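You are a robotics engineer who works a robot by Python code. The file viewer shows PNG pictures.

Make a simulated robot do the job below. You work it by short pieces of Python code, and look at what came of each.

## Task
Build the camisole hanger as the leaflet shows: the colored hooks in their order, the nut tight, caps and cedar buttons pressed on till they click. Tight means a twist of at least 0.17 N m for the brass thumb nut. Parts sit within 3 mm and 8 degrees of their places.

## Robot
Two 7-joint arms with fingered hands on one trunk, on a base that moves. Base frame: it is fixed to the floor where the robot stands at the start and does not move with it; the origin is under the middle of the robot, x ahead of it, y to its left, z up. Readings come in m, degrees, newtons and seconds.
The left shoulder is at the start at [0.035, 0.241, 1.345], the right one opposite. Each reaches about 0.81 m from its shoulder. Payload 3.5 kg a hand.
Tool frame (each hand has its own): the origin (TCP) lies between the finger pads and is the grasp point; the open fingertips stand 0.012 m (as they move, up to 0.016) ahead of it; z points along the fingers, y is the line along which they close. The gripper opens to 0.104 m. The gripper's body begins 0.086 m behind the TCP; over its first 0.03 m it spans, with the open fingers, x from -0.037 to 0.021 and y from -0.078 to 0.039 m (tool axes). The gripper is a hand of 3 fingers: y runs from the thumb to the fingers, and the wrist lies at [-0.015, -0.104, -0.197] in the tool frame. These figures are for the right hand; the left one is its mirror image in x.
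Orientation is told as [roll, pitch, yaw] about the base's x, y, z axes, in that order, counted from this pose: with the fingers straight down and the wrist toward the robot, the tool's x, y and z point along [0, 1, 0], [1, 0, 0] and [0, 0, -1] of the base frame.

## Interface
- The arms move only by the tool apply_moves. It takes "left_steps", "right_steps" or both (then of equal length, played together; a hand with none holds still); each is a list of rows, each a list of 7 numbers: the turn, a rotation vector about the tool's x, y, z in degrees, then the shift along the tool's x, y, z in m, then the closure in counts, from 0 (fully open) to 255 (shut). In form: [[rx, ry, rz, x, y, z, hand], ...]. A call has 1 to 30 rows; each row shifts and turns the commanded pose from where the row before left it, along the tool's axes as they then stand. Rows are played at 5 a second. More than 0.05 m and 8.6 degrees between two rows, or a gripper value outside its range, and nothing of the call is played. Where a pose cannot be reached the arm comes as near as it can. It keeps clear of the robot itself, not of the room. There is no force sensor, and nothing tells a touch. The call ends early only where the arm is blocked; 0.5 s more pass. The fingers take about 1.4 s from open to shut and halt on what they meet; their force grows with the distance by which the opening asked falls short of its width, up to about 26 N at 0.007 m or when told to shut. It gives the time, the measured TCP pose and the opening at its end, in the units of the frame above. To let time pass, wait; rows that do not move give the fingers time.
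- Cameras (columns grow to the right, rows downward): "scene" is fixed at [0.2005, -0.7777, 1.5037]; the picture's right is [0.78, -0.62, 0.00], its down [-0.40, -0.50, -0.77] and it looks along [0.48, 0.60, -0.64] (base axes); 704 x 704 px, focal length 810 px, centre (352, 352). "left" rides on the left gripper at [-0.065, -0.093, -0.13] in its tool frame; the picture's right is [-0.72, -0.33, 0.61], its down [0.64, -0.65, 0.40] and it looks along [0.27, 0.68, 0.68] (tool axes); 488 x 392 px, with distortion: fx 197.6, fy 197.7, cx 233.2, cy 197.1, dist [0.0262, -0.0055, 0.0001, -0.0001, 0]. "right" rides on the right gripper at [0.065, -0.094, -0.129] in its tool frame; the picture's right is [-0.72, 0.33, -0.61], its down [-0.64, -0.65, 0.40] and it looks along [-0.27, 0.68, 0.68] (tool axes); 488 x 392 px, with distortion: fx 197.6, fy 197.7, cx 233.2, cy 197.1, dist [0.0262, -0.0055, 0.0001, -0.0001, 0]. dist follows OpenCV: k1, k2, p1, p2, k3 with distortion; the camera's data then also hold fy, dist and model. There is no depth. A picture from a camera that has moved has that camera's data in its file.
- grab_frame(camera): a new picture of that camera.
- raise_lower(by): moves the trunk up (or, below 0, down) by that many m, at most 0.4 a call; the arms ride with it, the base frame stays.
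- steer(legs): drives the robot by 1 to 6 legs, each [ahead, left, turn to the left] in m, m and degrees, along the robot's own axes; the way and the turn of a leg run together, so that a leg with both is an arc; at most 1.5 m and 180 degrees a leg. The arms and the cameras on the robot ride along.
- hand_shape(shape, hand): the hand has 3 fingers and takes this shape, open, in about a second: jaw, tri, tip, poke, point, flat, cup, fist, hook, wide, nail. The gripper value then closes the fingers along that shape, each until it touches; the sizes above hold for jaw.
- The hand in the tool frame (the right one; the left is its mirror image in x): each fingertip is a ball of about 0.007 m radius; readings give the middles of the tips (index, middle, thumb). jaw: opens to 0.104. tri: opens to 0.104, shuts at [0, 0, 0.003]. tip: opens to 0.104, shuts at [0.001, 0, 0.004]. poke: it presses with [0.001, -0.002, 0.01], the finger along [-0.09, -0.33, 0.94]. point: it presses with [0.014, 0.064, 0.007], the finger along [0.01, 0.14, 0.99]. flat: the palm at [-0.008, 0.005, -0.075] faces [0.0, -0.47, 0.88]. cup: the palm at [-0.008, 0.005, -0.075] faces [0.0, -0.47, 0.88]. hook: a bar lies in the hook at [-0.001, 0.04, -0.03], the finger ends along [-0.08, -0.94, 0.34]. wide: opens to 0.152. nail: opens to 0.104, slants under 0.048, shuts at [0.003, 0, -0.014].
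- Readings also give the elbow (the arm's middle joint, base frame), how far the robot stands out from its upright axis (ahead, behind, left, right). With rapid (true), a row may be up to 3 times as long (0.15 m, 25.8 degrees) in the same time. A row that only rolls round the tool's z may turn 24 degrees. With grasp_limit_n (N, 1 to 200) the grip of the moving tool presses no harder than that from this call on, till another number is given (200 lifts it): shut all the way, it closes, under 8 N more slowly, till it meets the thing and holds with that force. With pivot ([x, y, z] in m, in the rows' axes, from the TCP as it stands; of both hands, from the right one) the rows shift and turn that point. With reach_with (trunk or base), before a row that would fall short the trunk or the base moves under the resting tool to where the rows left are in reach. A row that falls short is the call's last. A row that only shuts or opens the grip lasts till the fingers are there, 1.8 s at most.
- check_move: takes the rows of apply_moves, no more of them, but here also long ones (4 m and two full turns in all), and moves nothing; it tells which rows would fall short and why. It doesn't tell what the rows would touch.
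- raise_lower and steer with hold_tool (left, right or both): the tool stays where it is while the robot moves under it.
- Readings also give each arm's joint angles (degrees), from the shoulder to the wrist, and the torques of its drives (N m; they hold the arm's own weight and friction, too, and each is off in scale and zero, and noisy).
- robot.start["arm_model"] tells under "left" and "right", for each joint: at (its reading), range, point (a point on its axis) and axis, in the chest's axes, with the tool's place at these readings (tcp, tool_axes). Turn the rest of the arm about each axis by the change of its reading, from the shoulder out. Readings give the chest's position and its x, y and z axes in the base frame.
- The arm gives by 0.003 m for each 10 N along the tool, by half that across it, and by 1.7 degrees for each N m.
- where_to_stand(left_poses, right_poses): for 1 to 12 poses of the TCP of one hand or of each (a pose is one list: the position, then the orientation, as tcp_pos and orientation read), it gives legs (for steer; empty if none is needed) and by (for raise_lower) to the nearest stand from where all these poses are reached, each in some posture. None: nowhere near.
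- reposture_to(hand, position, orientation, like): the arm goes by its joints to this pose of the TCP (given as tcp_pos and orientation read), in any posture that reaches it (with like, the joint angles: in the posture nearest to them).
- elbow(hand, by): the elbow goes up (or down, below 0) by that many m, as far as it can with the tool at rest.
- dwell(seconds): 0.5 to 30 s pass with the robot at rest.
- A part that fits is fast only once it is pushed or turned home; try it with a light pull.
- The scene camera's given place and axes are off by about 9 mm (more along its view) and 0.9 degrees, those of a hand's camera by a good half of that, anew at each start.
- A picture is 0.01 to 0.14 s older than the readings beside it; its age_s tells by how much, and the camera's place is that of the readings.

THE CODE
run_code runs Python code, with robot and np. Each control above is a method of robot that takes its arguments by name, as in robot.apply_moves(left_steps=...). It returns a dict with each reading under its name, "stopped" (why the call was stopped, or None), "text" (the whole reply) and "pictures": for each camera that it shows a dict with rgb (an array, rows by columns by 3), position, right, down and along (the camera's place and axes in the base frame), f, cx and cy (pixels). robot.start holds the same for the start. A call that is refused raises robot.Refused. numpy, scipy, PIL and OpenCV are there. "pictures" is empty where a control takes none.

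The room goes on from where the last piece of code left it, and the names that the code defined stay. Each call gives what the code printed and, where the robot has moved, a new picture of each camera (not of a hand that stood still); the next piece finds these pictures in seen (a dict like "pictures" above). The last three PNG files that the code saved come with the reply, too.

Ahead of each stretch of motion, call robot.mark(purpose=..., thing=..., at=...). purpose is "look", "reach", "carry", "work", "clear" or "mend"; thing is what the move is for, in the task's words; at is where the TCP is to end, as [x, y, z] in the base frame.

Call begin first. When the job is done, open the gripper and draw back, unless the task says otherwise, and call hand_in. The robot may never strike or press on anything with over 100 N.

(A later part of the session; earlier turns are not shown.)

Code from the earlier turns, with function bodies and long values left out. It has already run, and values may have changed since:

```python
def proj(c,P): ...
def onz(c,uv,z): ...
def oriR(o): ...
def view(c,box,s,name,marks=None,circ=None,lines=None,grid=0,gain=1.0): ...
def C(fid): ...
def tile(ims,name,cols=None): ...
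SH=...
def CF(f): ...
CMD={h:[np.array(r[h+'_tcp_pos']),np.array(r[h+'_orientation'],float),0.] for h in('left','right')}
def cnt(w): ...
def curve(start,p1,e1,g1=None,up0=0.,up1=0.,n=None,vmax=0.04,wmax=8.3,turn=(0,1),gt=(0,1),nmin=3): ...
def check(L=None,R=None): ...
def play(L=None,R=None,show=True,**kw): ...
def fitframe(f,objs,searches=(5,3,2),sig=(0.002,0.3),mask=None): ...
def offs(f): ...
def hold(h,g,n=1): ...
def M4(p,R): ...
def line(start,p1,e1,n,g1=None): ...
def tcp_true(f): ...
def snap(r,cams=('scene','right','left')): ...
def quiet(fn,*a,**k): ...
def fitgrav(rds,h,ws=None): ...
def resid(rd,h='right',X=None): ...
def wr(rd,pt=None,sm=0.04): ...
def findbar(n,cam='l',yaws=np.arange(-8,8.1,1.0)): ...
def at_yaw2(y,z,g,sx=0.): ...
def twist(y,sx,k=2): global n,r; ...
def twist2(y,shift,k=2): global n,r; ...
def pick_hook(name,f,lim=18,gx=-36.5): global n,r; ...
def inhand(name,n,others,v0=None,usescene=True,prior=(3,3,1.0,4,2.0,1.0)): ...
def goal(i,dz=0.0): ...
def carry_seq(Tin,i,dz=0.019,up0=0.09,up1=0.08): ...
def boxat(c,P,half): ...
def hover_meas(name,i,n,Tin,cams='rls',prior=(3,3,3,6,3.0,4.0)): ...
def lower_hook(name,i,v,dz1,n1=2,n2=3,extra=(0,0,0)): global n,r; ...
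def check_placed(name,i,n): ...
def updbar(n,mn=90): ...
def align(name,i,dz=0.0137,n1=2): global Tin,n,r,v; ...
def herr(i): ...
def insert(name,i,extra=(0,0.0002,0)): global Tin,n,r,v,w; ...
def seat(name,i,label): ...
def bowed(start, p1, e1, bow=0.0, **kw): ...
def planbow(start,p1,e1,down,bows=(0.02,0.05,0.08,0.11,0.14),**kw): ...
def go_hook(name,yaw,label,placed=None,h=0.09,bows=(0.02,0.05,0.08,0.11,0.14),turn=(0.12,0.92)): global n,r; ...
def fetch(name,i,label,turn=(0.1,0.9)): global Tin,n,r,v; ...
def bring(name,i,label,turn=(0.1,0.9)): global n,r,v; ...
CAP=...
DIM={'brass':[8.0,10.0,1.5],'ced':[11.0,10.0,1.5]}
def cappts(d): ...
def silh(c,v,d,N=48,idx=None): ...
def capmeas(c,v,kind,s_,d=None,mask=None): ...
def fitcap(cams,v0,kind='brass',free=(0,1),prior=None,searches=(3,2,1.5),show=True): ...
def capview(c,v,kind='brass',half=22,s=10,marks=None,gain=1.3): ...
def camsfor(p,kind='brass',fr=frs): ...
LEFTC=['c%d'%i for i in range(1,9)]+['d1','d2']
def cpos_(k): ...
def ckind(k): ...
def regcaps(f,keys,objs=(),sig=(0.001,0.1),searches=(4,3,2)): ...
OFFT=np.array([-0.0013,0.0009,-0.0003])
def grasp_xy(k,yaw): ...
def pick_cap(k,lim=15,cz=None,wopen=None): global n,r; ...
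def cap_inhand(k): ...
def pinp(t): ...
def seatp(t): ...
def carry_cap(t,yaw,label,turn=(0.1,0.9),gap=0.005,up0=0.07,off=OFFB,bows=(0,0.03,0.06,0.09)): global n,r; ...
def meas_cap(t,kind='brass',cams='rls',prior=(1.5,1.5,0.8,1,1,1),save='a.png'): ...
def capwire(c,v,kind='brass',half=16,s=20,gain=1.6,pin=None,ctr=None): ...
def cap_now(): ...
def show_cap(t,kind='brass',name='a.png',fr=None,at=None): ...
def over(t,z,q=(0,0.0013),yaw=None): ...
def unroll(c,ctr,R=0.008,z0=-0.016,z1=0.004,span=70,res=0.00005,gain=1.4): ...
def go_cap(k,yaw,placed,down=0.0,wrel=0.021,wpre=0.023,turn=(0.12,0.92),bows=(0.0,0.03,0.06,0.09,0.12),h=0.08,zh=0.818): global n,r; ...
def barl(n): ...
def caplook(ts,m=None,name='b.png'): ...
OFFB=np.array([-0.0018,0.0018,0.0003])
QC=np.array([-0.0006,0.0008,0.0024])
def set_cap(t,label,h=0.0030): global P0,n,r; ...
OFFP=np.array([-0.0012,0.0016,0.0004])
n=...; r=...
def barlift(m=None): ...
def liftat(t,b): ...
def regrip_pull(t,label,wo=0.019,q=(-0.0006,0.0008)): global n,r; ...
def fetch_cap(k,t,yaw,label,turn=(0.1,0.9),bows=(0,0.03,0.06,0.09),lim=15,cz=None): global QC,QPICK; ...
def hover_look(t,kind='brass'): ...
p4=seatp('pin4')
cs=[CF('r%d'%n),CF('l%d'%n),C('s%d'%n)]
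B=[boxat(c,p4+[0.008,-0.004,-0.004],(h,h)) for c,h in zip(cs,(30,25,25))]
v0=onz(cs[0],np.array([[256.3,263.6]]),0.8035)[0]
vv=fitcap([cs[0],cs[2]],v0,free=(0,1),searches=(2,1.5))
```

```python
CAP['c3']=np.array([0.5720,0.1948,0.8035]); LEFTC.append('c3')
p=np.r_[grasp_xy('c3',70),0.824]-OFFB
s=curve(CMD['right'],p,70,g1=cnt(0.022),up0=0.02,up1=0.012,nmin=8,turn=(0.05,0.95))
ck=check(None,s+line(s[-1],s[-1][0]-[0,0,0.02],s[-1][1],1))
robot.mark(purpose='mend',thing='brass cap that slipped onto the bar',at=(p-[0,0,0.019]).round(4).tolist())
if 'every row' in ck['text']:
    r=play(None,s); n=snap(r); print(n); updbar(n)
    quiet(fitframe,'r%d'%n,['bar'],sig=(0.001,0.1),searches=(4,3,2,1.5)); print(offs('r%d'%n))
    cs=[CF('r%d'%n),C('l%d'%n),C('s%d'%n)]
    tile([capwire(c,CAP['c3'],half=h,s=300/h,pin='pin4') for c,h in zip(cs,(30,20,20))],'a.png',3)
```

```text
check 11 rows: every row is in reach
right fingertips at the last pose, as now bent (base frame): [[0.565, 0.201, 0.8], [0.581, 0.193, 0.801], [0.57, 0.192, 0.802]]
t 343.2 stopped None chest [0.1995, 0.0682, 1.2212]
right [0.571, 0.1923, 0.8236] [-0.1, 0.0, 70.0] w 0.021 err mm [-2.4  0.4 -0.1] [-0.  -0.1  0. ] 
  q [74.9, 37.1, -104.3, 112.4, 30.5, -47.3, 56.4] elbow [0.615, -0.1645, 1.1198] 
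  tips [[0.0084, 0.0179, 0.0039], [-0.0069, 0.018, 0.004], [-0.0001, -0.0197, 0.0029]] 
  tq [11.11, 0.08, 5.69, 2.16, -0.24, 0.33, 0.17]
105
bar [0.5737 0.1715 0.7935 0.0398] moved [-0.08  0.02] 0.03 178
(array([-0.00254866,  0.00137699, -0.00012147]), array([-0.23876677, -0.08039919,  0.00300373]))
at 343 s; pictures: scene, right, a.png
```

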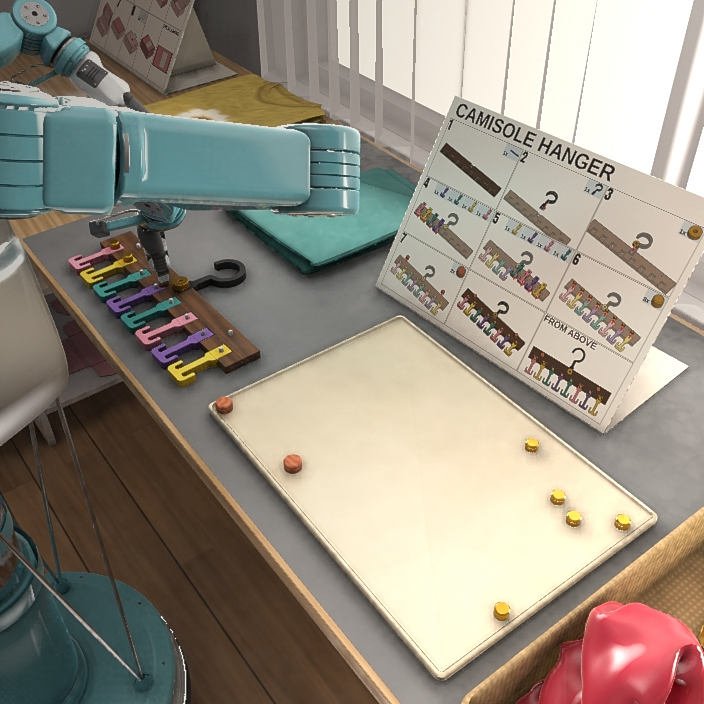

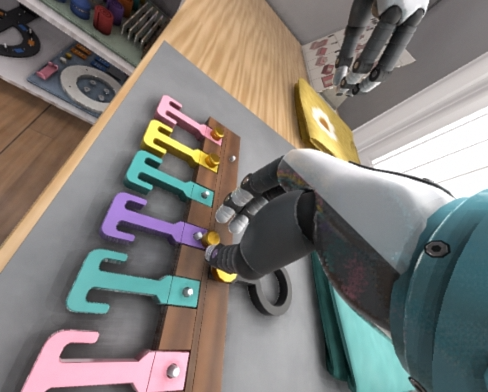

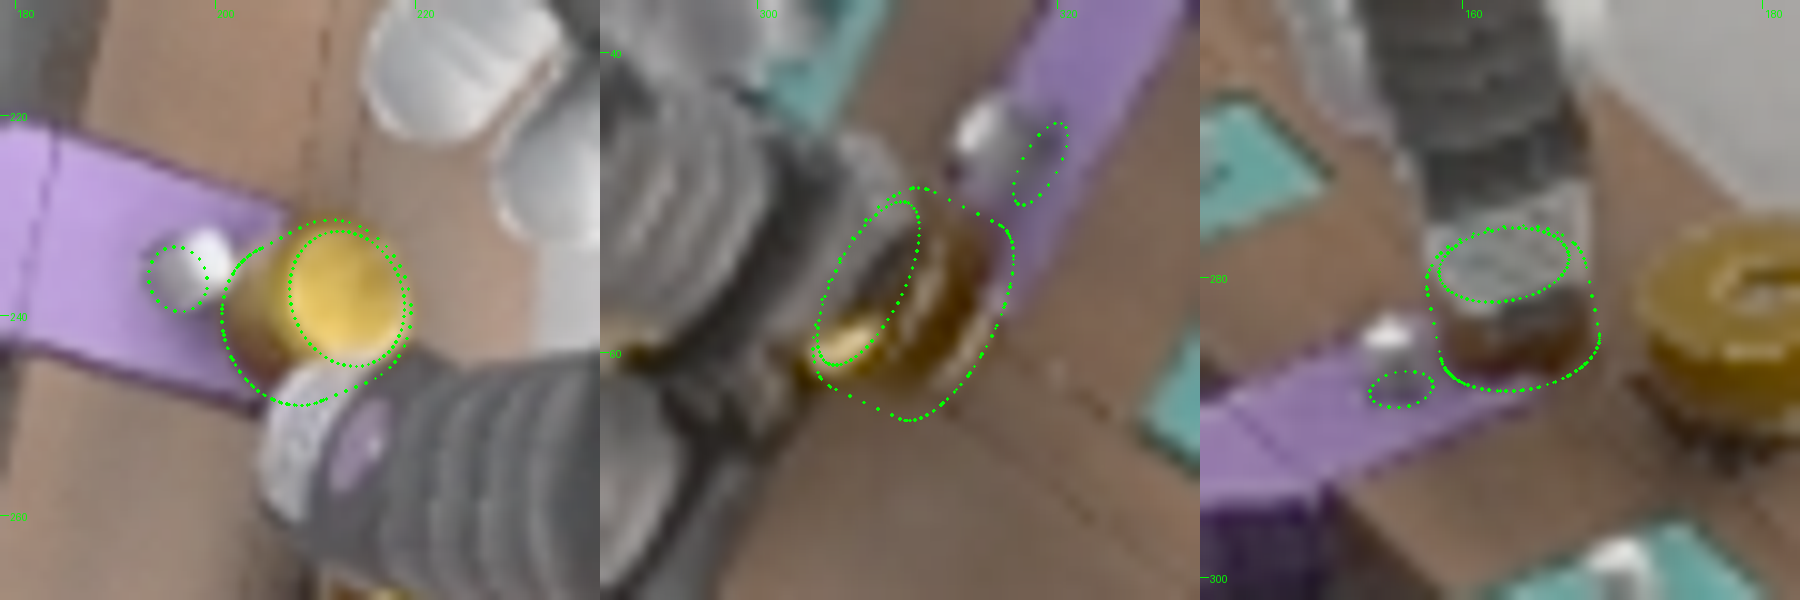

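```python
CAP['c3'][2]=0.8042
o=offs('r%d'%n)[0]; tgt=np.r_[grasp_xy('c3',70),0.8055]-o
s=curve(CMD['right'],tgt,CMD['right'][1],up1=0.008,nmin=3); s+=[[s[-1][0],s[-1][1],255]]
r=play(None,s,grasp_limit_n=9); n=snap(r); print(n,wr(r)[0]); LEFTC.remove('c3'); updbar(n)
f='r%d'%n; quiet(fitframe,f,['bar'],sig=(0.001,0.1),searches=(4,3,2,1.5)); T=M4(*tcp_true(f)); print(T[:3,3],offs(f))
QC=np.array([-0.0006,0.0008,T[2,3]-0.8042]); print(QC)
cs=[CF(f),C('l%d'%n),C('s%d'%n)]
tile([capwire(c,cap_now(),half=h,s=300/h,pin='pin4') for c,h in zip(cs,(15,20,20))],'a.png',3)
```

```text
t 344.8 stopped None chest [0.1993, 0.0681, 1.2213]
right [0.5716, 0.1924, 0.8077] [-0.1, 0.0, 69.9] w 0.0063 err mm [-2.5  0.1  2.1] [-0.  -0.1 -0.1] 
  q [72.7, 36.4, -104.4, 109.9, 28.6, -45.7, 56.4] elbow [0.611, -0.1645, 1.1073] 
  tips [[0.0088, 0.0118, 0.0043], [-0.0083, 0.0095, 0.0051], [-0.0005, -0.0155, 0.0039]] 
  tq [10.65, 0.5, 4.71, 2.13, -0.14, 0.27, 0.09]
106 [-0.04 -0.87  1.84 -0.    0.    0.01]
bar [0.5737 0.1715 0.7935 0.0711] moved [-0.05  0.  ] 0.03 145
[0.57131106 0.19292954 0.8068247 ] (array([-0.00282718,  0.00063416,  0.00120323]), array([-0.20014551, -0.04162871, -0.05859772]))
[-0.0006     0.0008     0.0026247]
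at 345 s; pictures: scene, right, a.png
```

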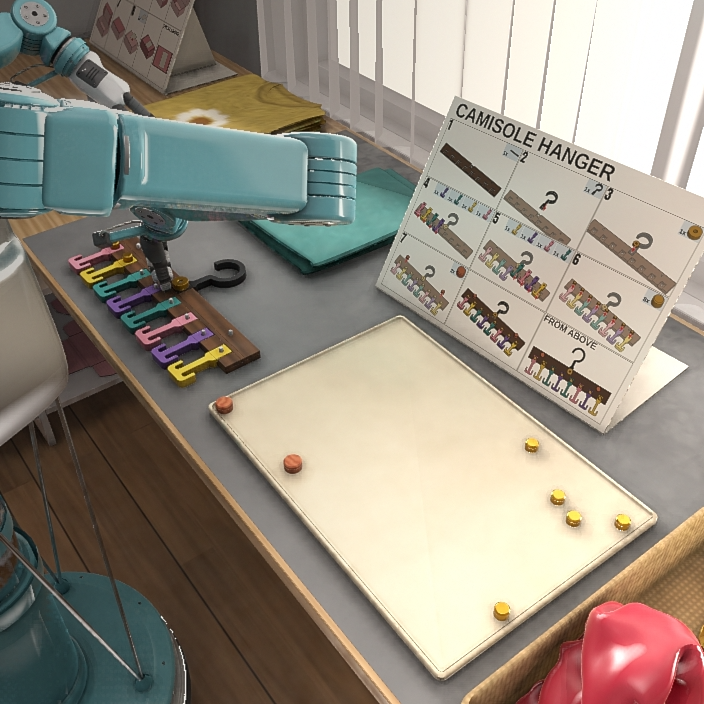

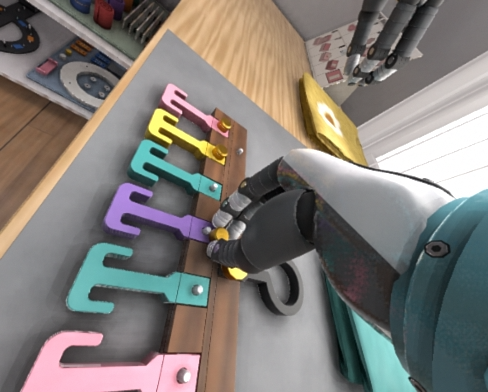

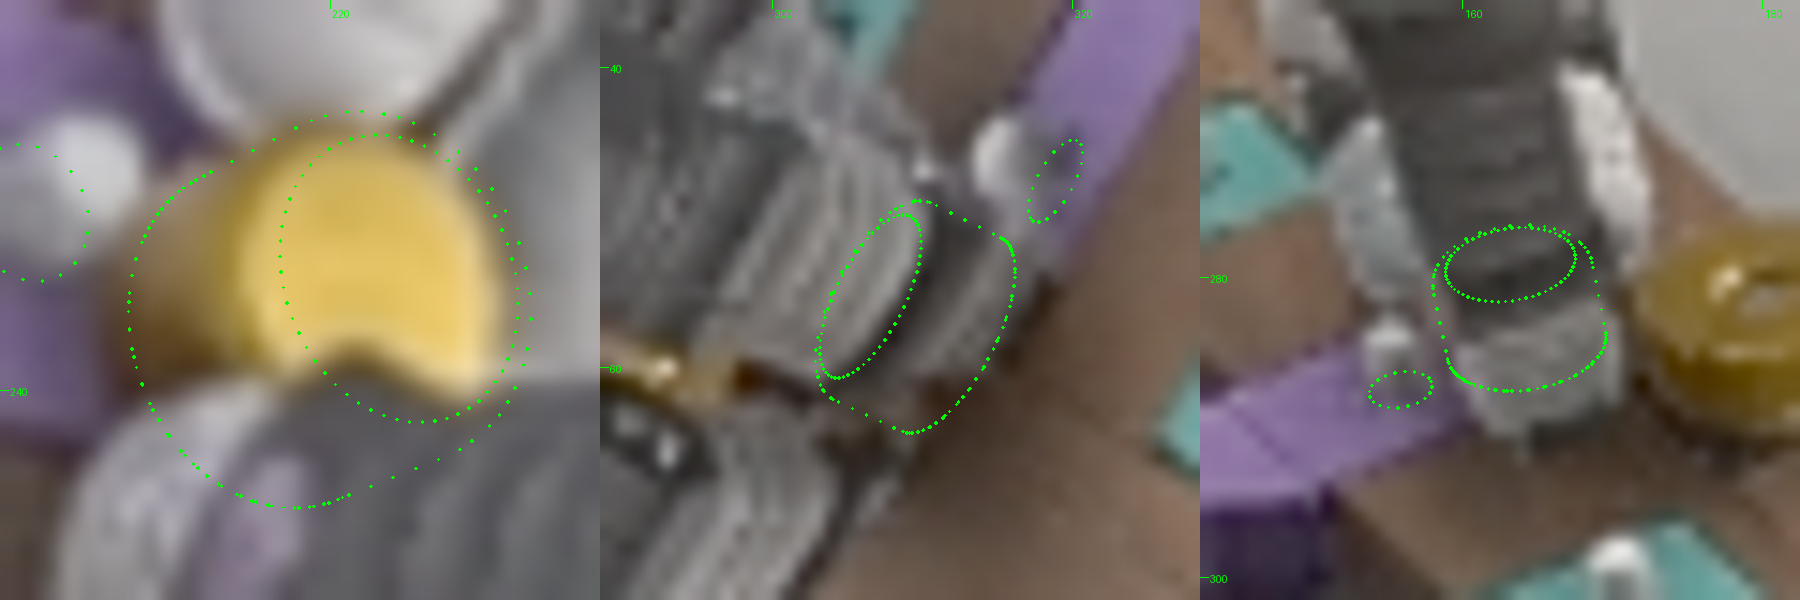

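```python
s=line(CMD['right'],CMD['right'][0]+[0,0,0.0008],CMD['right'][1],1); s+=[s[-1]]*2
r=play(None,s,grasp_limit_n=14); n=snap(r); print(n,wr(r)[0]); updbar(n)
f='r%d'%n; quiet(fitframe,f,['bar'],sig=(0.001,0.1),searches=(4,3,2,1.5)); T=M4(*tcp_true(f)); print(T[:3,3],offs(f))
QC=np.array([-0.0006,0.0008,T[2,3]-0.8042]); print(QC)
cs=[CF(f),C('l%d'%n),C('s%d'%n)]
tile([capwire(c,cap_now(),half=h,s=300/h,pin='pin4') for c,h in zip(cs,(15,20,20))],'a.png',3)
```

```text
t 345.7 stopped None chest [0.1995, 0.0683, 1.2212]
right [0.5718, 0.1928, 0.8072] [-0.1, 0.0, 69.9] w 0.0062 err mm [-2.3  0.5  0.8] [-0.  -0.1 -0.1] 
  q [72.6, 36.4, -104.4, 109.9, 28.5, -45.7, 56.4] elbow [0.6084, -0.1614, 1.1046] 
  tips [[0.0083, 0.0097, 0.0044], [-0.0093, 0.0086, 0.0035], [0.0, -0.0123, 0.0026]] 
  tq [11.69, 0.92, 5.46, 2.67, -0.15, 0.33, 0.08]
107 [-0.38 -2.73 -2.16 -0.    0.01  0.03]
bar [0.5737 0.1715 0.7935 0.0655] moved [ 0.02 -0.  ] -0.01 148
[0.57149808 0.19328601 0.8064133 ] (array([-2.64015973e-03,  9.90638845e-04, -8.16507748e-06]), array([-0.11834115, -0.05308944, -0.0852323 ]))
[-0.0006     0.0008     0.0022133]
at 346 s; pictures: scene, a.png
```

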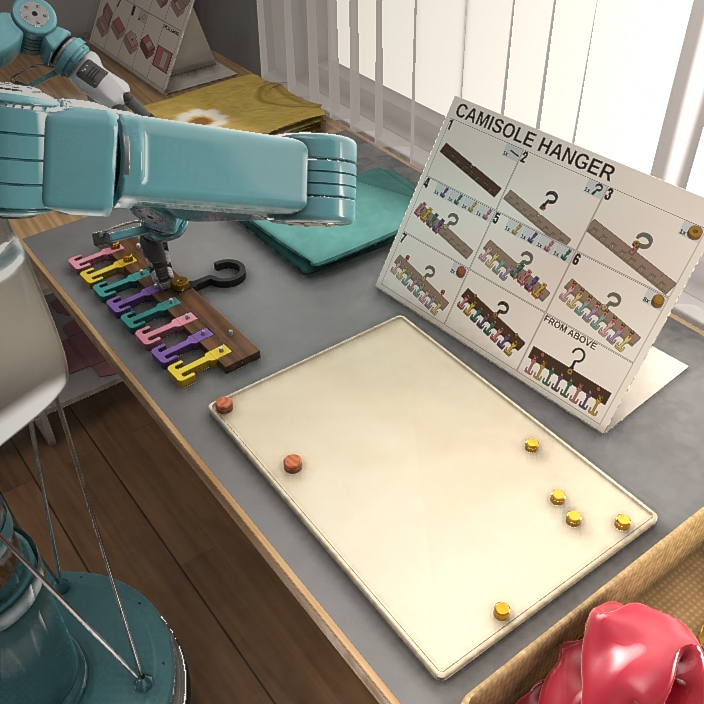

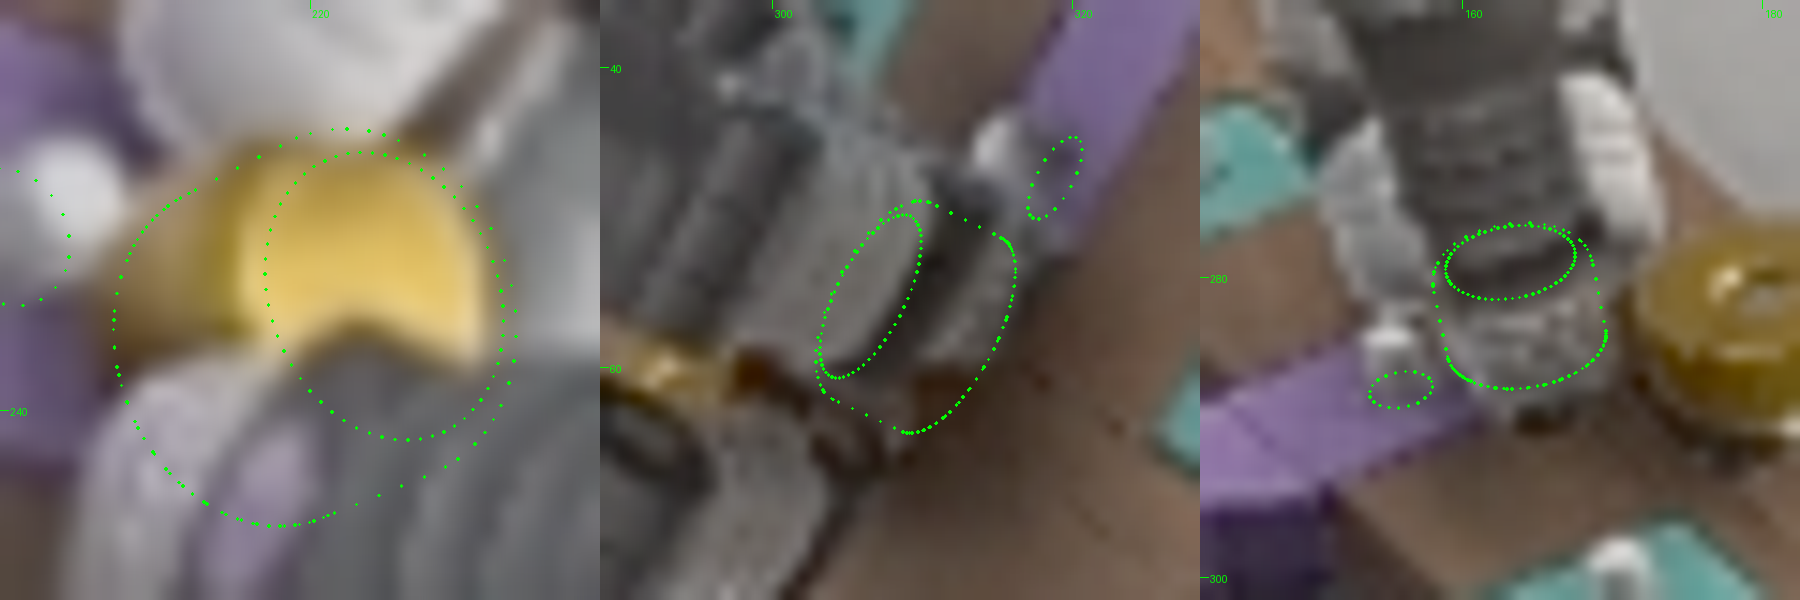

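```python
QC=np.array([0.0001,0.0003,0.0022])
e=cap_now()-seatp('pin4'); tgt=CMD['right'][0]-e+[0,0,0.0115]; E=CMD['right'][1].copy(); p=CMD['right'][0].copy()
s=[[p+[0,0,0.005],E,255],[p+[0,0,0.0105],E,255],[0.65*p+0.35*tgt+[0,0,0.0088],E,255],[0.2*p+0.8*tgt+[0,0,0.0035],E,255],[tgt,E,255]]
print([x[0].round(4) for x in s])
robot.mark(purpose='carry',thing='brass cap (pin 4)',at=tgt.round(4).tolist())
r=play(None,s,grasp_limit_n=7); n=snap(r); print(n); updbar(n); hover_look('pin4')
```

```text
[array([0.5741, 0.1923, 0.8114]), array([0.5741, 0.1923, 0.8169]), array([0.5697, 0.193 , 0.819 ]), array([0.564 , 0.1938, 0.8186]), array([0.5615, 0.1942, 0.8172])]
t 347.0 stopped None chest [0.2008, 0.068, 1.2185]
right [0.5591, 0.1956, 0.8159] [-0.1, 0.0, 69.9] w 0.0056 err mm [-2.4  1.4 -1.3] [-0.  -0.1 -0.1] 
  q [73.8, 35.9, -104.6, 113.1, 28.1, -48.8, 58.6] elbow [0.6138, -0.1583, 1.1085] 
  tips [[0.0077, 0.0108, 0.0042], [-0.0087, 0.009, 0.0039], [-0.0006, -0.0134, 0.003]] 
  tq [11.09, 0.06, 5.78, 2.2, -0.37, 0.38, 0.16]
108
bar [0.5738 0.1714 0.7935 0.0255] moved [ 0.11 -0.06] -0.04 173
offs [-2.6  1.5  0.5] [-0.2 -0.1 -0.1] cap-seat [-0.04  0.55 12.  ] QC [0.0001 0.0003 0.0022] F [-0.12  0.33  0.52]
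at 347 s; pictures: scene, right, a.png
```

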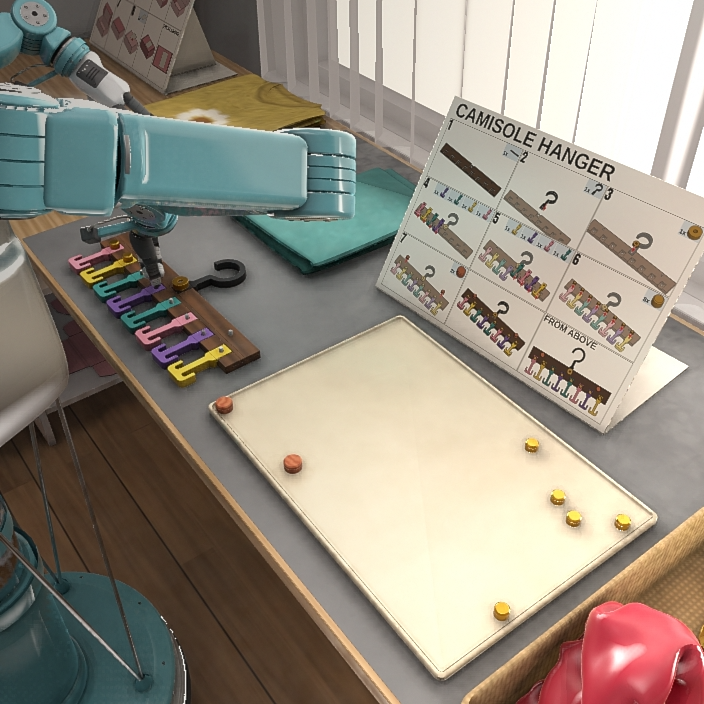

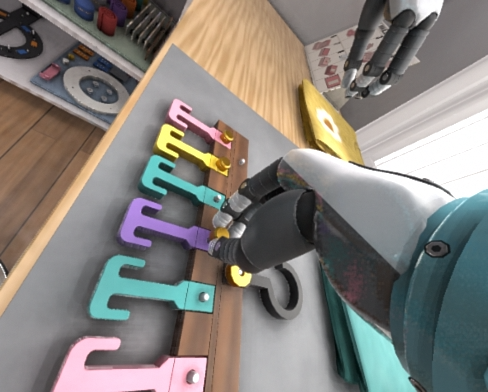

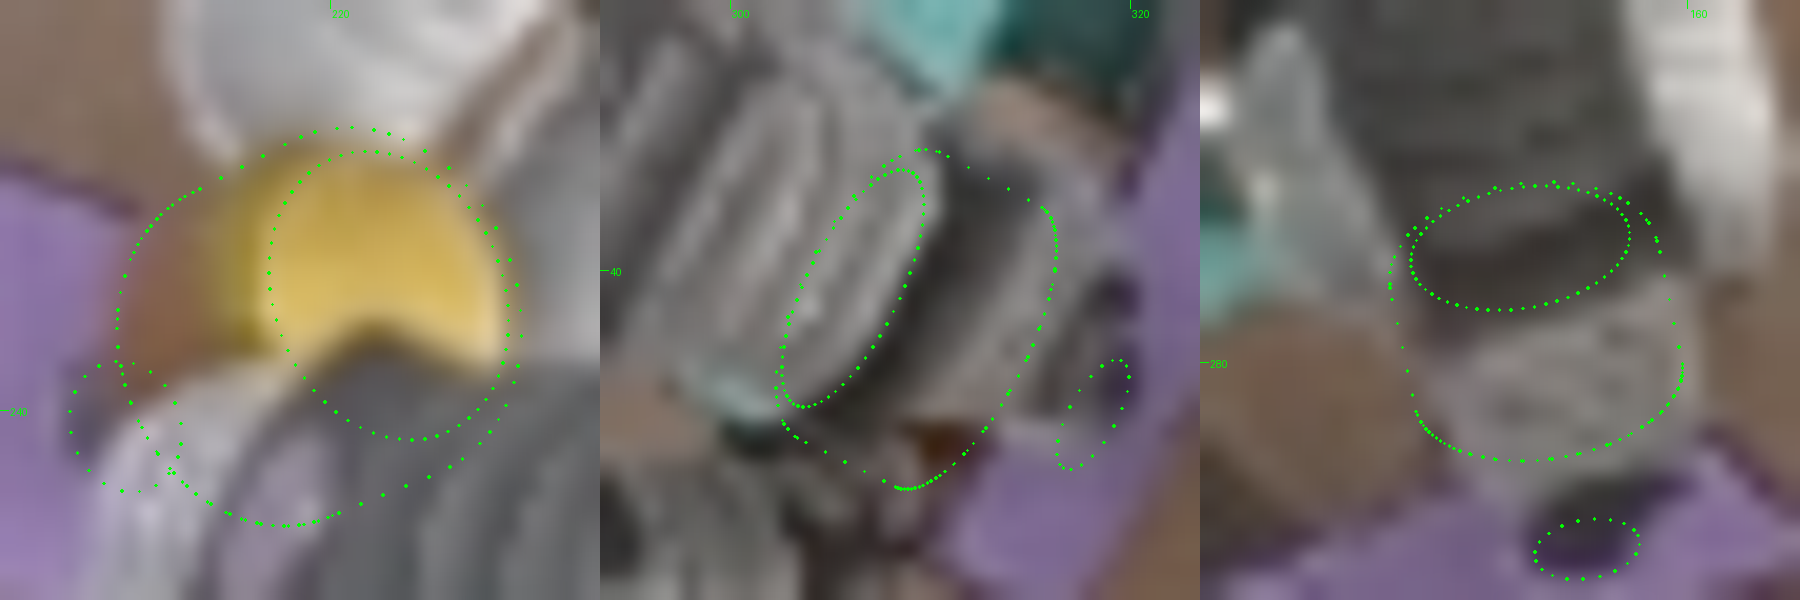

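```python
QC=np.array([0.0003,-0.0001,0.0022])
def press_cap(t,label,zp=0.8055,wo=0.016):
    global r,n,OFFP
    OFFP=offs('r%d'%n)[0]*[1,1,0]+[0,0,0.0003]; E=CMD['right'][1].copy()
    robot.mark(purpose='work',thing=label,at=over(t,0.8147).round(4).tolist())
    s=hold('right',cnt(wo)); s+=line(s[-1],over(t,0.8210,(0,0.0005)),E,2); s+=[[s[-1][0],E,255]]
    s+=line(s[-1],over(t,0.8165,(0,0.0005)),E,1); s+=line(s[-1],over(t,zp,(0,0.0005)),E,3)
    r=play(None,s,show=False,grasp_limit_n=15); n=snap(r); updbar(n)
    quiet(fitframe,'r%d'%n,['bar'],sig=(0.0012,0.12),searches=(4,3,2,1.5)); d=tcp_true('r%d'%n)[0]-seatp(t); F=wr(r)[0][:3]
    print(n,'press: tcp-seat',(d*1e3).round(1),'F',F,r['right_fingertips']); return d,F
def finish_cap(t,label,wo=0.016,wr_=0.019):
    e=set_cap(t,label)
    if not (e[2]<0.0050 and np.linalg.norm(e[:2])<0.0022): print('not entered?'); hover_look(t,'brass' if t.startswith('pin') else 'ced'); return False
    d,F=press_cap(t,label,wo=wo)
    if d[2]>0.0125: print('not down?'); return False
    regrip_pull(t,label,wo=wr_); return True
finish_cap('pin4','brass cap (pin 4)')
```

```text
err [-0.37  0.24 12.  ]
bar [0.5738 0.1714 0.7935 0.0128] moved [-0.04 -0.03] -0.01 154
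109 cap-seat [-0.01  0.06  3.04] F [0.65 0.69 0.63] w 0.0058
bar [0.5738 0.1716 0.7935 0.0241] moved [-0.   0.2] 0.01 171
110 press: tcp-seat [-1.2  1.1 10.8] F [-0.3   3.65 20.05] [[0.0083, 0.0012, 0.0031], [-0.0094, 0.0014, 0.0014], [-0.0007, -0.0058, 0.0032]]
111 F [-0.48 -1.76  0.12] w 0.0101 bar lifted at the pin, mm [-1.53  0.33  0.34]
at 355 s; pictures: scene, right
```

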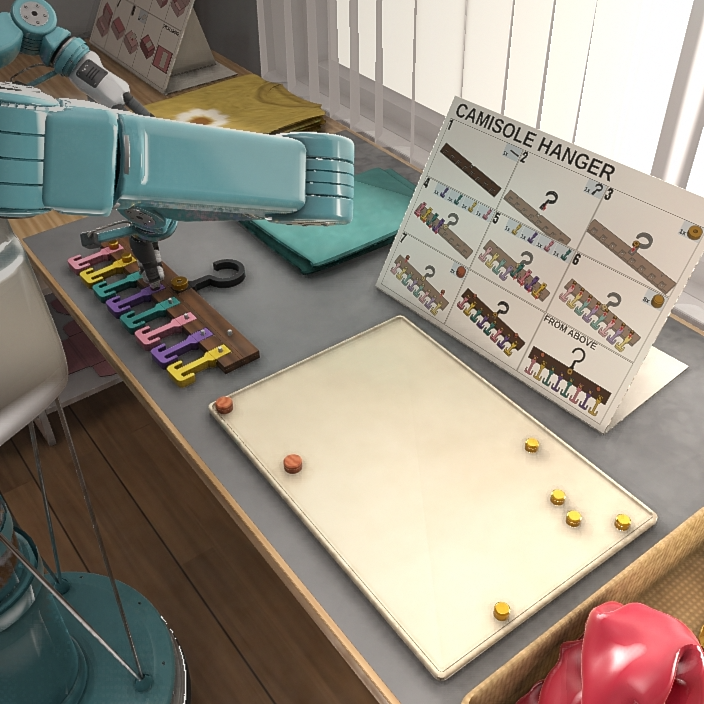

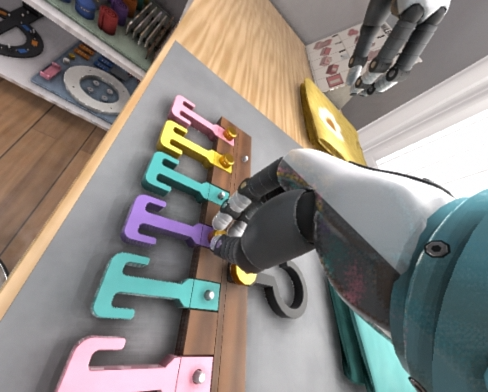

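```python
b=barlift(); print(b.round(4))
updbar(n); quiet(fitframe,'r%d'%n,['bar'],sig=(0.0012,0.12),searches=(4,3,2,1.5)); f='r%d'%n
print('tcp-seat',(tcp_true(f)[0]-seatp('pin4'))*1e3,offs(f),r['right_fingertips'],r['right_tcp_pos'])
g=seatp('pin4')+[0,0,0.0008]
tile([capwire(CF(f),g,half=15,s=20),capwire(CF(f),cap_now(),half=15,s=20),capwire(CF('r110'),g+[0.0015,0,0],half=15,s=20),capwire(C('l%d'%n),g,half=15,s=20),capwire(C('s%d'%n),g,half=15,s=20),capwire(C('l110'),g+[0.0015,0,0],half=15,s=20)],'a.png',3)
```

```text
[ 0.5723  0.172   0.7938  0.1937  0.0024 -0.0289]
bar [0.5727 0.1722 0.7935 0.1125] moved [-1.08  0.63] 0.09 159
tcp-seat [-0.5348679  -0.83415638  7.70127869] (array([-0.00321379,  0.00184507,  0.00150437]), array([-0.28019006, -0.17591882, -0.02408645])) [[0.008, 0.0075, 0.0027], [-0.0091, 0.01, 0.002], [-0.0003, -0.0089, 0.0017]] [0.5574, 0.1951, 0.8102]
at 355 s; pictures: a.png
```

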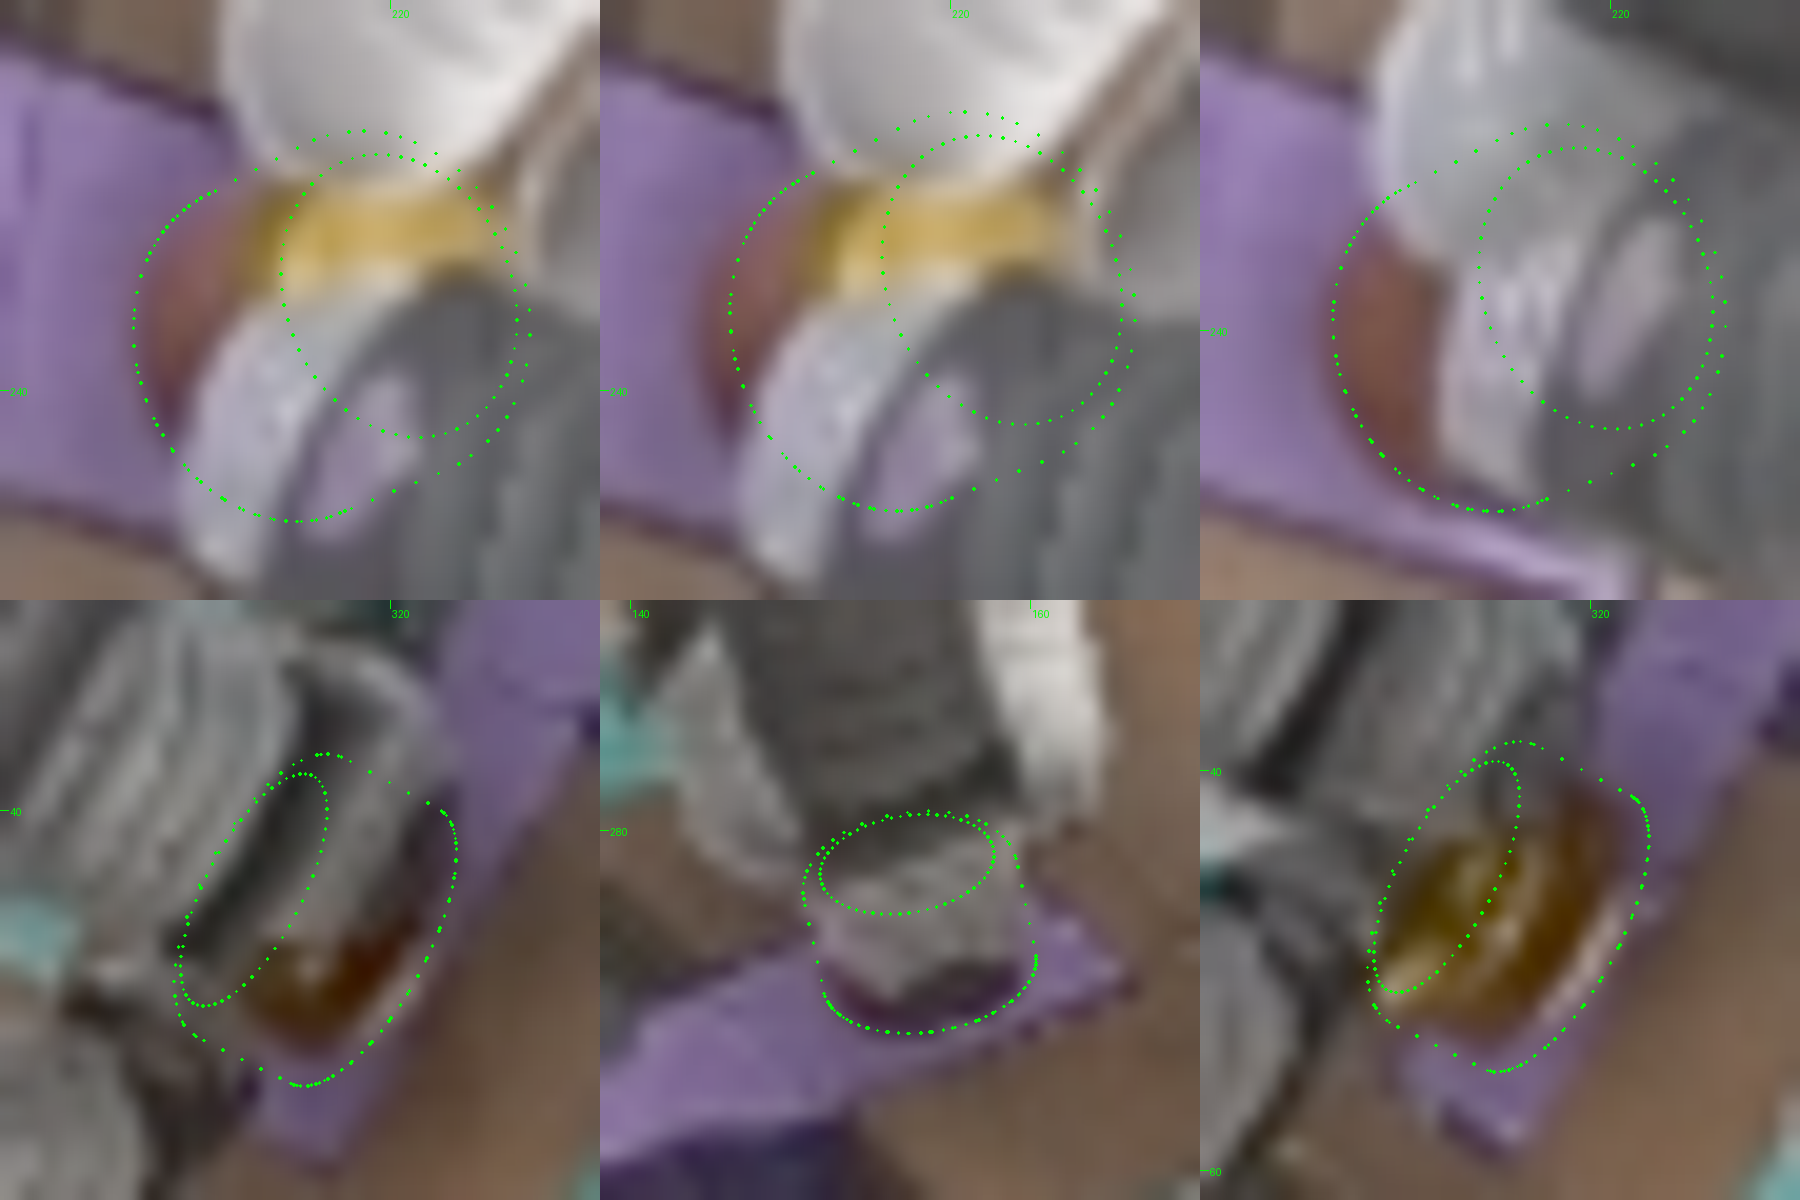

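```python
CZ=0.7995
def carry_cap(t,yaw,label,turn=(0.1,0.9),gap=0.005,up0=0.06,off=OFFB,bows=(0,0.03,0.06,0.09),lim=6):
    global r,n
    top=seatp(t)+[0,0,pinp(t)[2]-SH['zb']*1e-3+gap]; p=top-oriR([0,0,yaw])@QC-off
    s=planbow(CMD['right'],p,yaw,0.018,bows=bows,up0=up0,up1=0.055,turn=turn,nmin=10,vmax=0.045)
    if s is None: return False
    robot.mark(purpose='carry',thing=label,at=p.round(4).tolist())
    r=play(None,s,grasp_limit_n=lim); n=snap(r); print(n); updbar(n); return True
def grip_look(k):
    global QC,QPICK
    f='r%d'%n; regcaps(f,LEFTC); T=M4(*tcp_true(f)); tp=np.array(r['right_fingertips'])
    qz=T[2,3]-cpos_(k)[2]
    QC=np.array([-0.0004,0.0006,np.clip(0.5*qz+0.00115,0.002,0.003)]); print('tcp over cap top mm',round(qz*1e3,2),'tips y',tp[:,1])
    kk=DIM[ckind(k)][0]/8
    tile([capwire(CF(f),cap_now(),ckind(k),half=int(15*kk),s=300/int(15*kk)),capwire(C('s%d'%n),cap_now(),ckind(k),half=15,s=20)],'b.png')
    return qz,tp
if go_cap('c4',10,'brass cap (pin 4)',down=0.0):
    caplook(['pin1','pin2','pin4'],name='c.png')
    o=offs('r%d'%n)[0]
    if np.linalg.norm(o-OFFT)<0.003:
        pick_cap('c4',lim=14); qz,tp=grip_look('c4')
```

```text
bow 0.0 rows 27
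t 362.7 stopped None chest [0.1996, 0.068, 1.2235]
right [0.7603, -0.3828, 0.8179] [-0.1, -0.1, 10.1] w 0.0219 err mm [-1.6  1.3 -0.4] [-0.1 -0.1  0.1] 
  q [74.5, 96.5, -116.0, 80.9, 123.5, -6.9, -23.4] elbow [0.4592, -0.4095, 1.2101] 
  tips [[0.0075, 0.0184, 0.0039], [-0.0088, 0.0179, 0.0044], [0.0006, -0.0183, 0.0035]] 
  tq [3.29, 5.16, 4.4, -1.05, 0.12, 0.51, 0.1]
112
bar [0.5727 0.1722 0.7935 0.1118] moved [-0.03  0.02] -0.0 194
r112 reg on ['c4', 'c5', 'c6', 'c7'] world mm [-0.63  0.66  0.45] n 213 offs [-2.2  2.1  0.5] [-0.12 -0.12  0.1 ]
t 364.4 stopped None chest [0.1994, 0.0683, 1.2235]
right [0.7634, -0.3844, 0.8009] [-0.2, -0.3, 10.0] w 0.0094 err mm [0.8 0.6 1.6] [-0.1 -0.3 -0. ] 
  q [90.6, 94.0, -134.5, 77.5, 143.2, -5.4, -42.5] elbow [0.4682, -0.4027, 1.2024] 
  tips [[0.009, 0.0122, 0.0037], [-0.0084, 0.0095, 0.0049], [0.0003, -0.0146, 0.0034]] 
  tq [1.08, 1.56, 2.79, -0.95, -0.12, 0.07, 0.09]
113 wrench [-0.62 -1.11  5.7  -0.    0.   -0.06]
r113 reg on ['c5', 'c6', 'c7'] world mm [-0.91  1.21  0.11] n 174 offs [-0.3  1.9  1.7] [-0.16 -0.27 -0.01]
tcp over cap top mm 2.79 tips y [ 0.0122  0.0095 -0.0146]
at 364 s; pictures: scene, right, c.png, b.png
```

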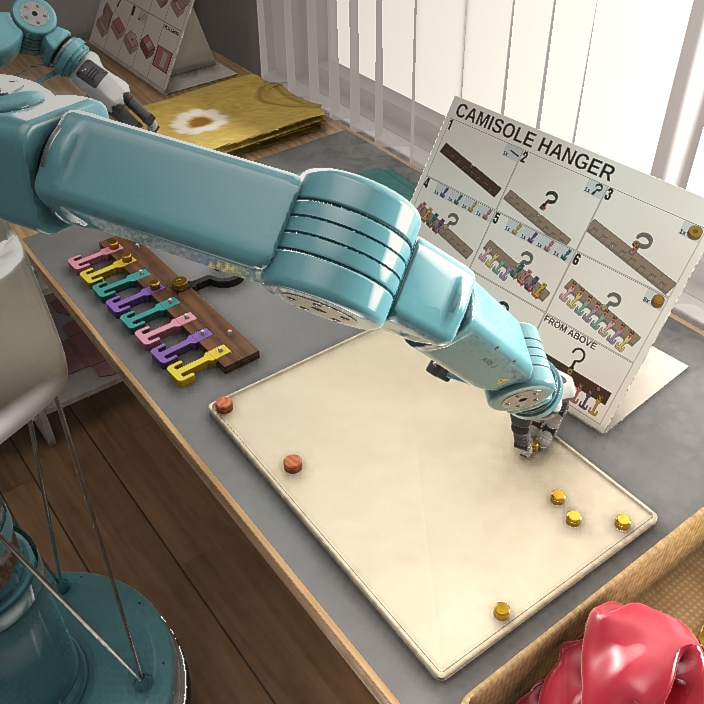

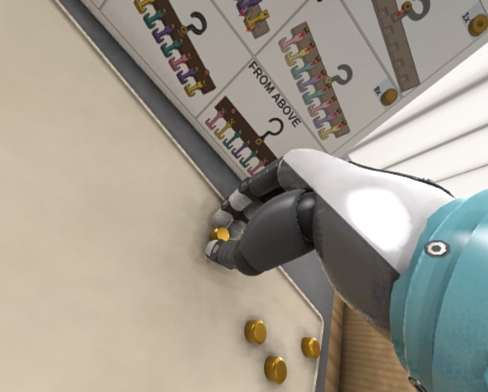

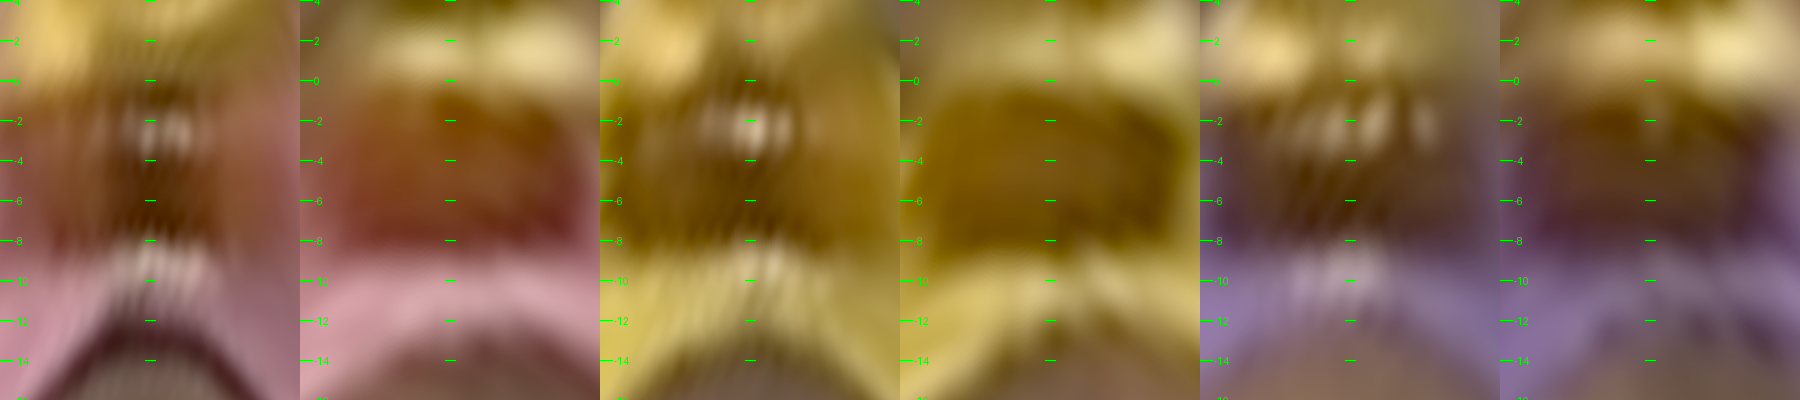

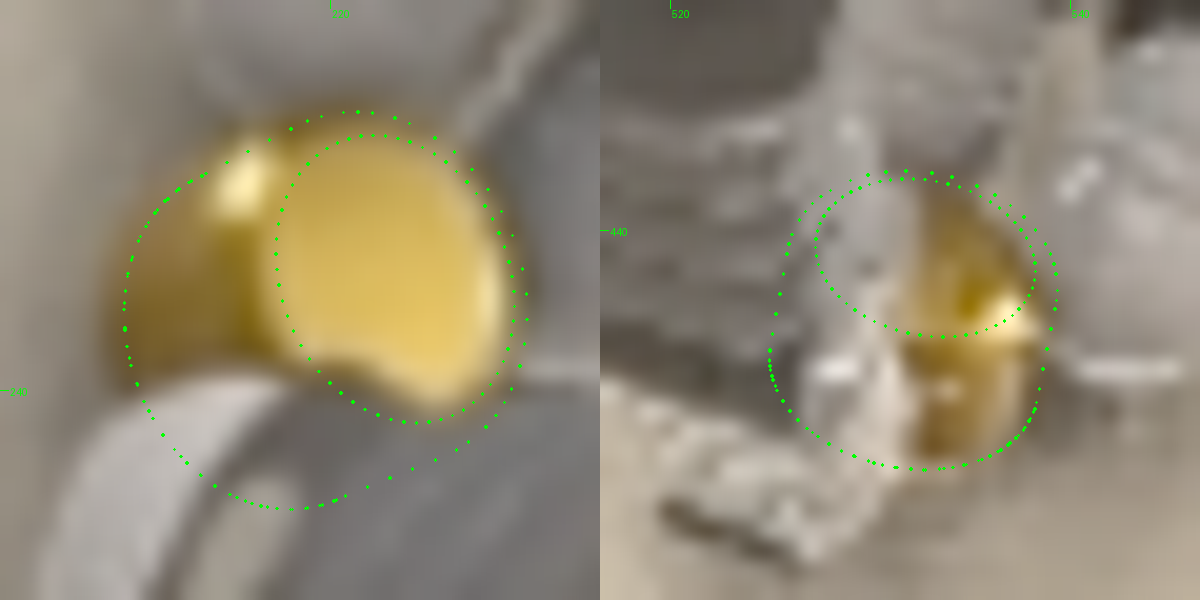

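```python
s=line(CMD['right'],CMD['right'][0]+[0,0,0.0009],CMD['right'][1],1); s+=[s[-1]]*2
r=play(None,s,grasp_limit_n=14); n=snap(r); print(n,wr(r)[0]); qz,tp=grip_look('c4')
```

```text
t 365.4 stopped None chest [0.1996, 0.0681, 1.2235]
right [0.7607, -0.3843, 0.8003] [-0.1, -0.1, 10.1] w 0.0078 err mm [-1.9  0.7  0.1] [-0.1 -0.1  0.1] 
  q [90.0, 94.1, -133.8, 77.7, 142.5, -5.5, -41.9] elbow [0.4657, -0.4047, 1.202] 
  tips [[0.009, 0.011, 0.004], [-0.009, 0.0081, 0.004], [-0.0003, -0.0122, 0.0033]] 
  tq [2.49, 1.05, 3.92, -0.82, 0.02, 0.49, 0.14]
114 [-0.31  1.31  4.9  -0.   -0.   -0.07]
r114 reg on ['c5', 'c6', 'c7'] world mm [-0.2   0.99  0.86] n 174 offs [-1.8  1.8  0.6] [-0.12 -0.17  0.1 ]
tcp over cap top mm 2.54 tips y [ 0.011   0.0081 -0.0122]
at 365 s; pictures: scene, b.png
```

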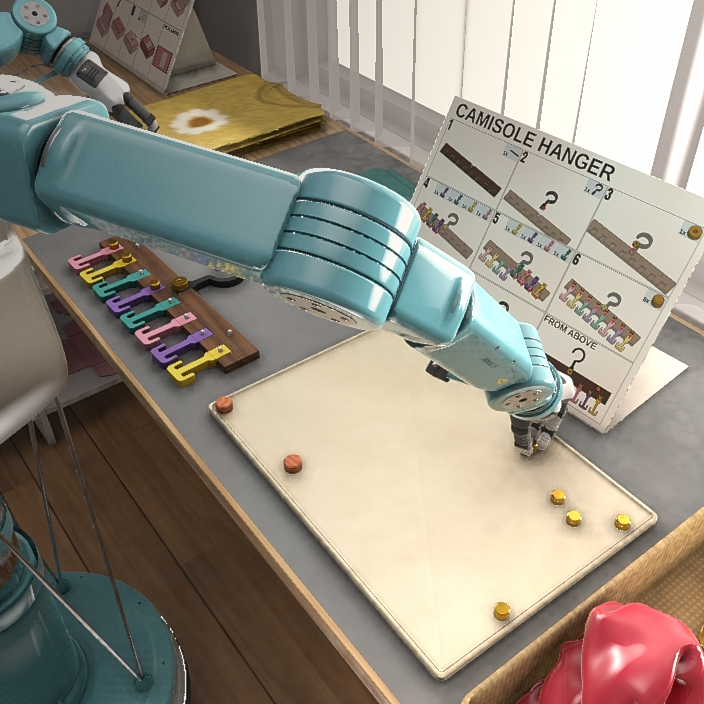

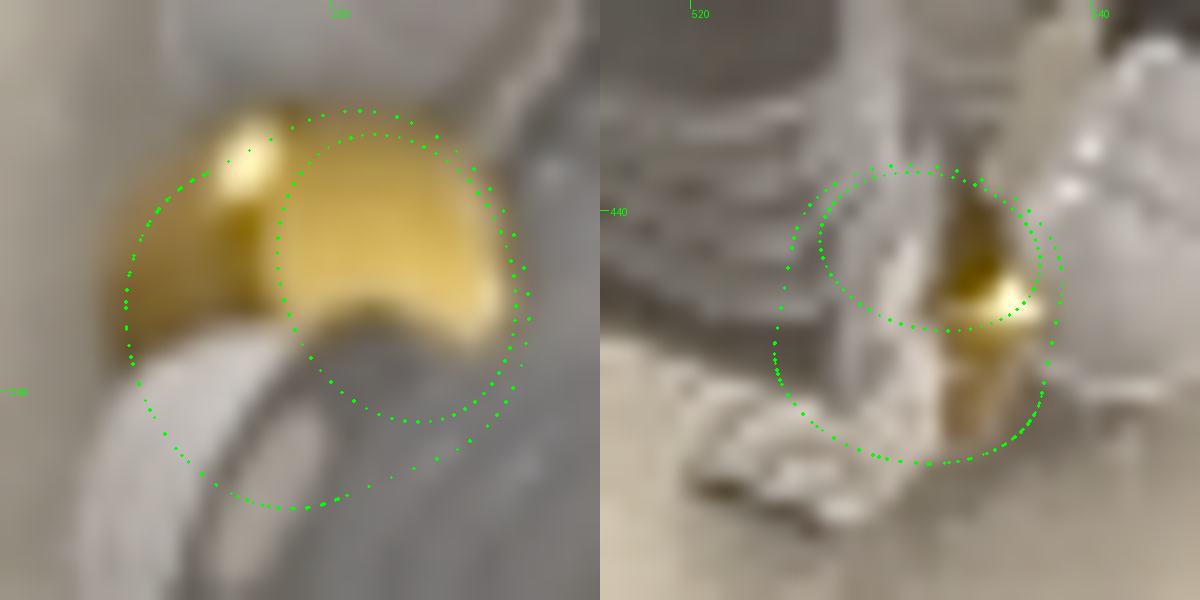

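```python
def carry_cap(t,yaw,label,turn=(0.1,0.9),gap=0.005,up0=0.045,up1=0.04,off=OFFB,bows=(0,0.03,0.06,0.09),lim=6):
    global r,n
    top=seatp(t)+[0,0,pinp(t)[2]-SH['zb']*1e-3+gap]; p=top-oriR([0,0,yaw])@QC-off
    s=planbow(CMD['right'],p,yaw,0.018,bows=bows,up0=up0,up1=up1,turn=turn,nmin=10,vmax=0.045)
    if s is None: return False
    robot.mark(purpose='carry',thing=label,at=p.round(4).tolist())
    r=play(None,s,grasp_limit_n=lim); n=snap(r); print(n); updbar(n); return True
QC=np.array([0.0002,0.0008,0.0025])
if carry_cap('pin3',10,'brass cap (pin 3)',off=np.array([-0.0022,0.002,0.0])): hover_look('pin3')
```

```text
bow 0 rows 30
t 371.9 stopped None chest [0.1999, 0.0682, 1.2214]
right [0.5584, 0.2433, 0.8181] [0.1, -0.2, 9.9] w 0.0078 err mm [-0.8  1.4  0.8] [ 0.1 -0.2 -0.1] 
  q [70.2, 10.4, -101.5, 99.2, 27.1, -94.4, 114.2] elbow [0.5778, -0.0331, 1.0802] 
  tips [[0.009, 0.011, 0.004], [-0.009, 0.0081, 0.004], [-0.0003, -0.0122, 0.0033]] 
  tq [11.56, -1.65, 5.16, 2.19, -0.61, -0.18, 0.16]
115
bar [0.5727 0.1723 0.7935 0.092 ] moved [0.04 0.03] -0.02 166
offs [-1.8  2.3  0.2] [ 0.1 -0.2 -0.1] cap-seat [ 0.34  0.23 11.52] QC [0.0002 0.0008 0.0025] F [-0.17 -0.03  0.38]
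at 372 s; pictures: scene, right, a.png
```

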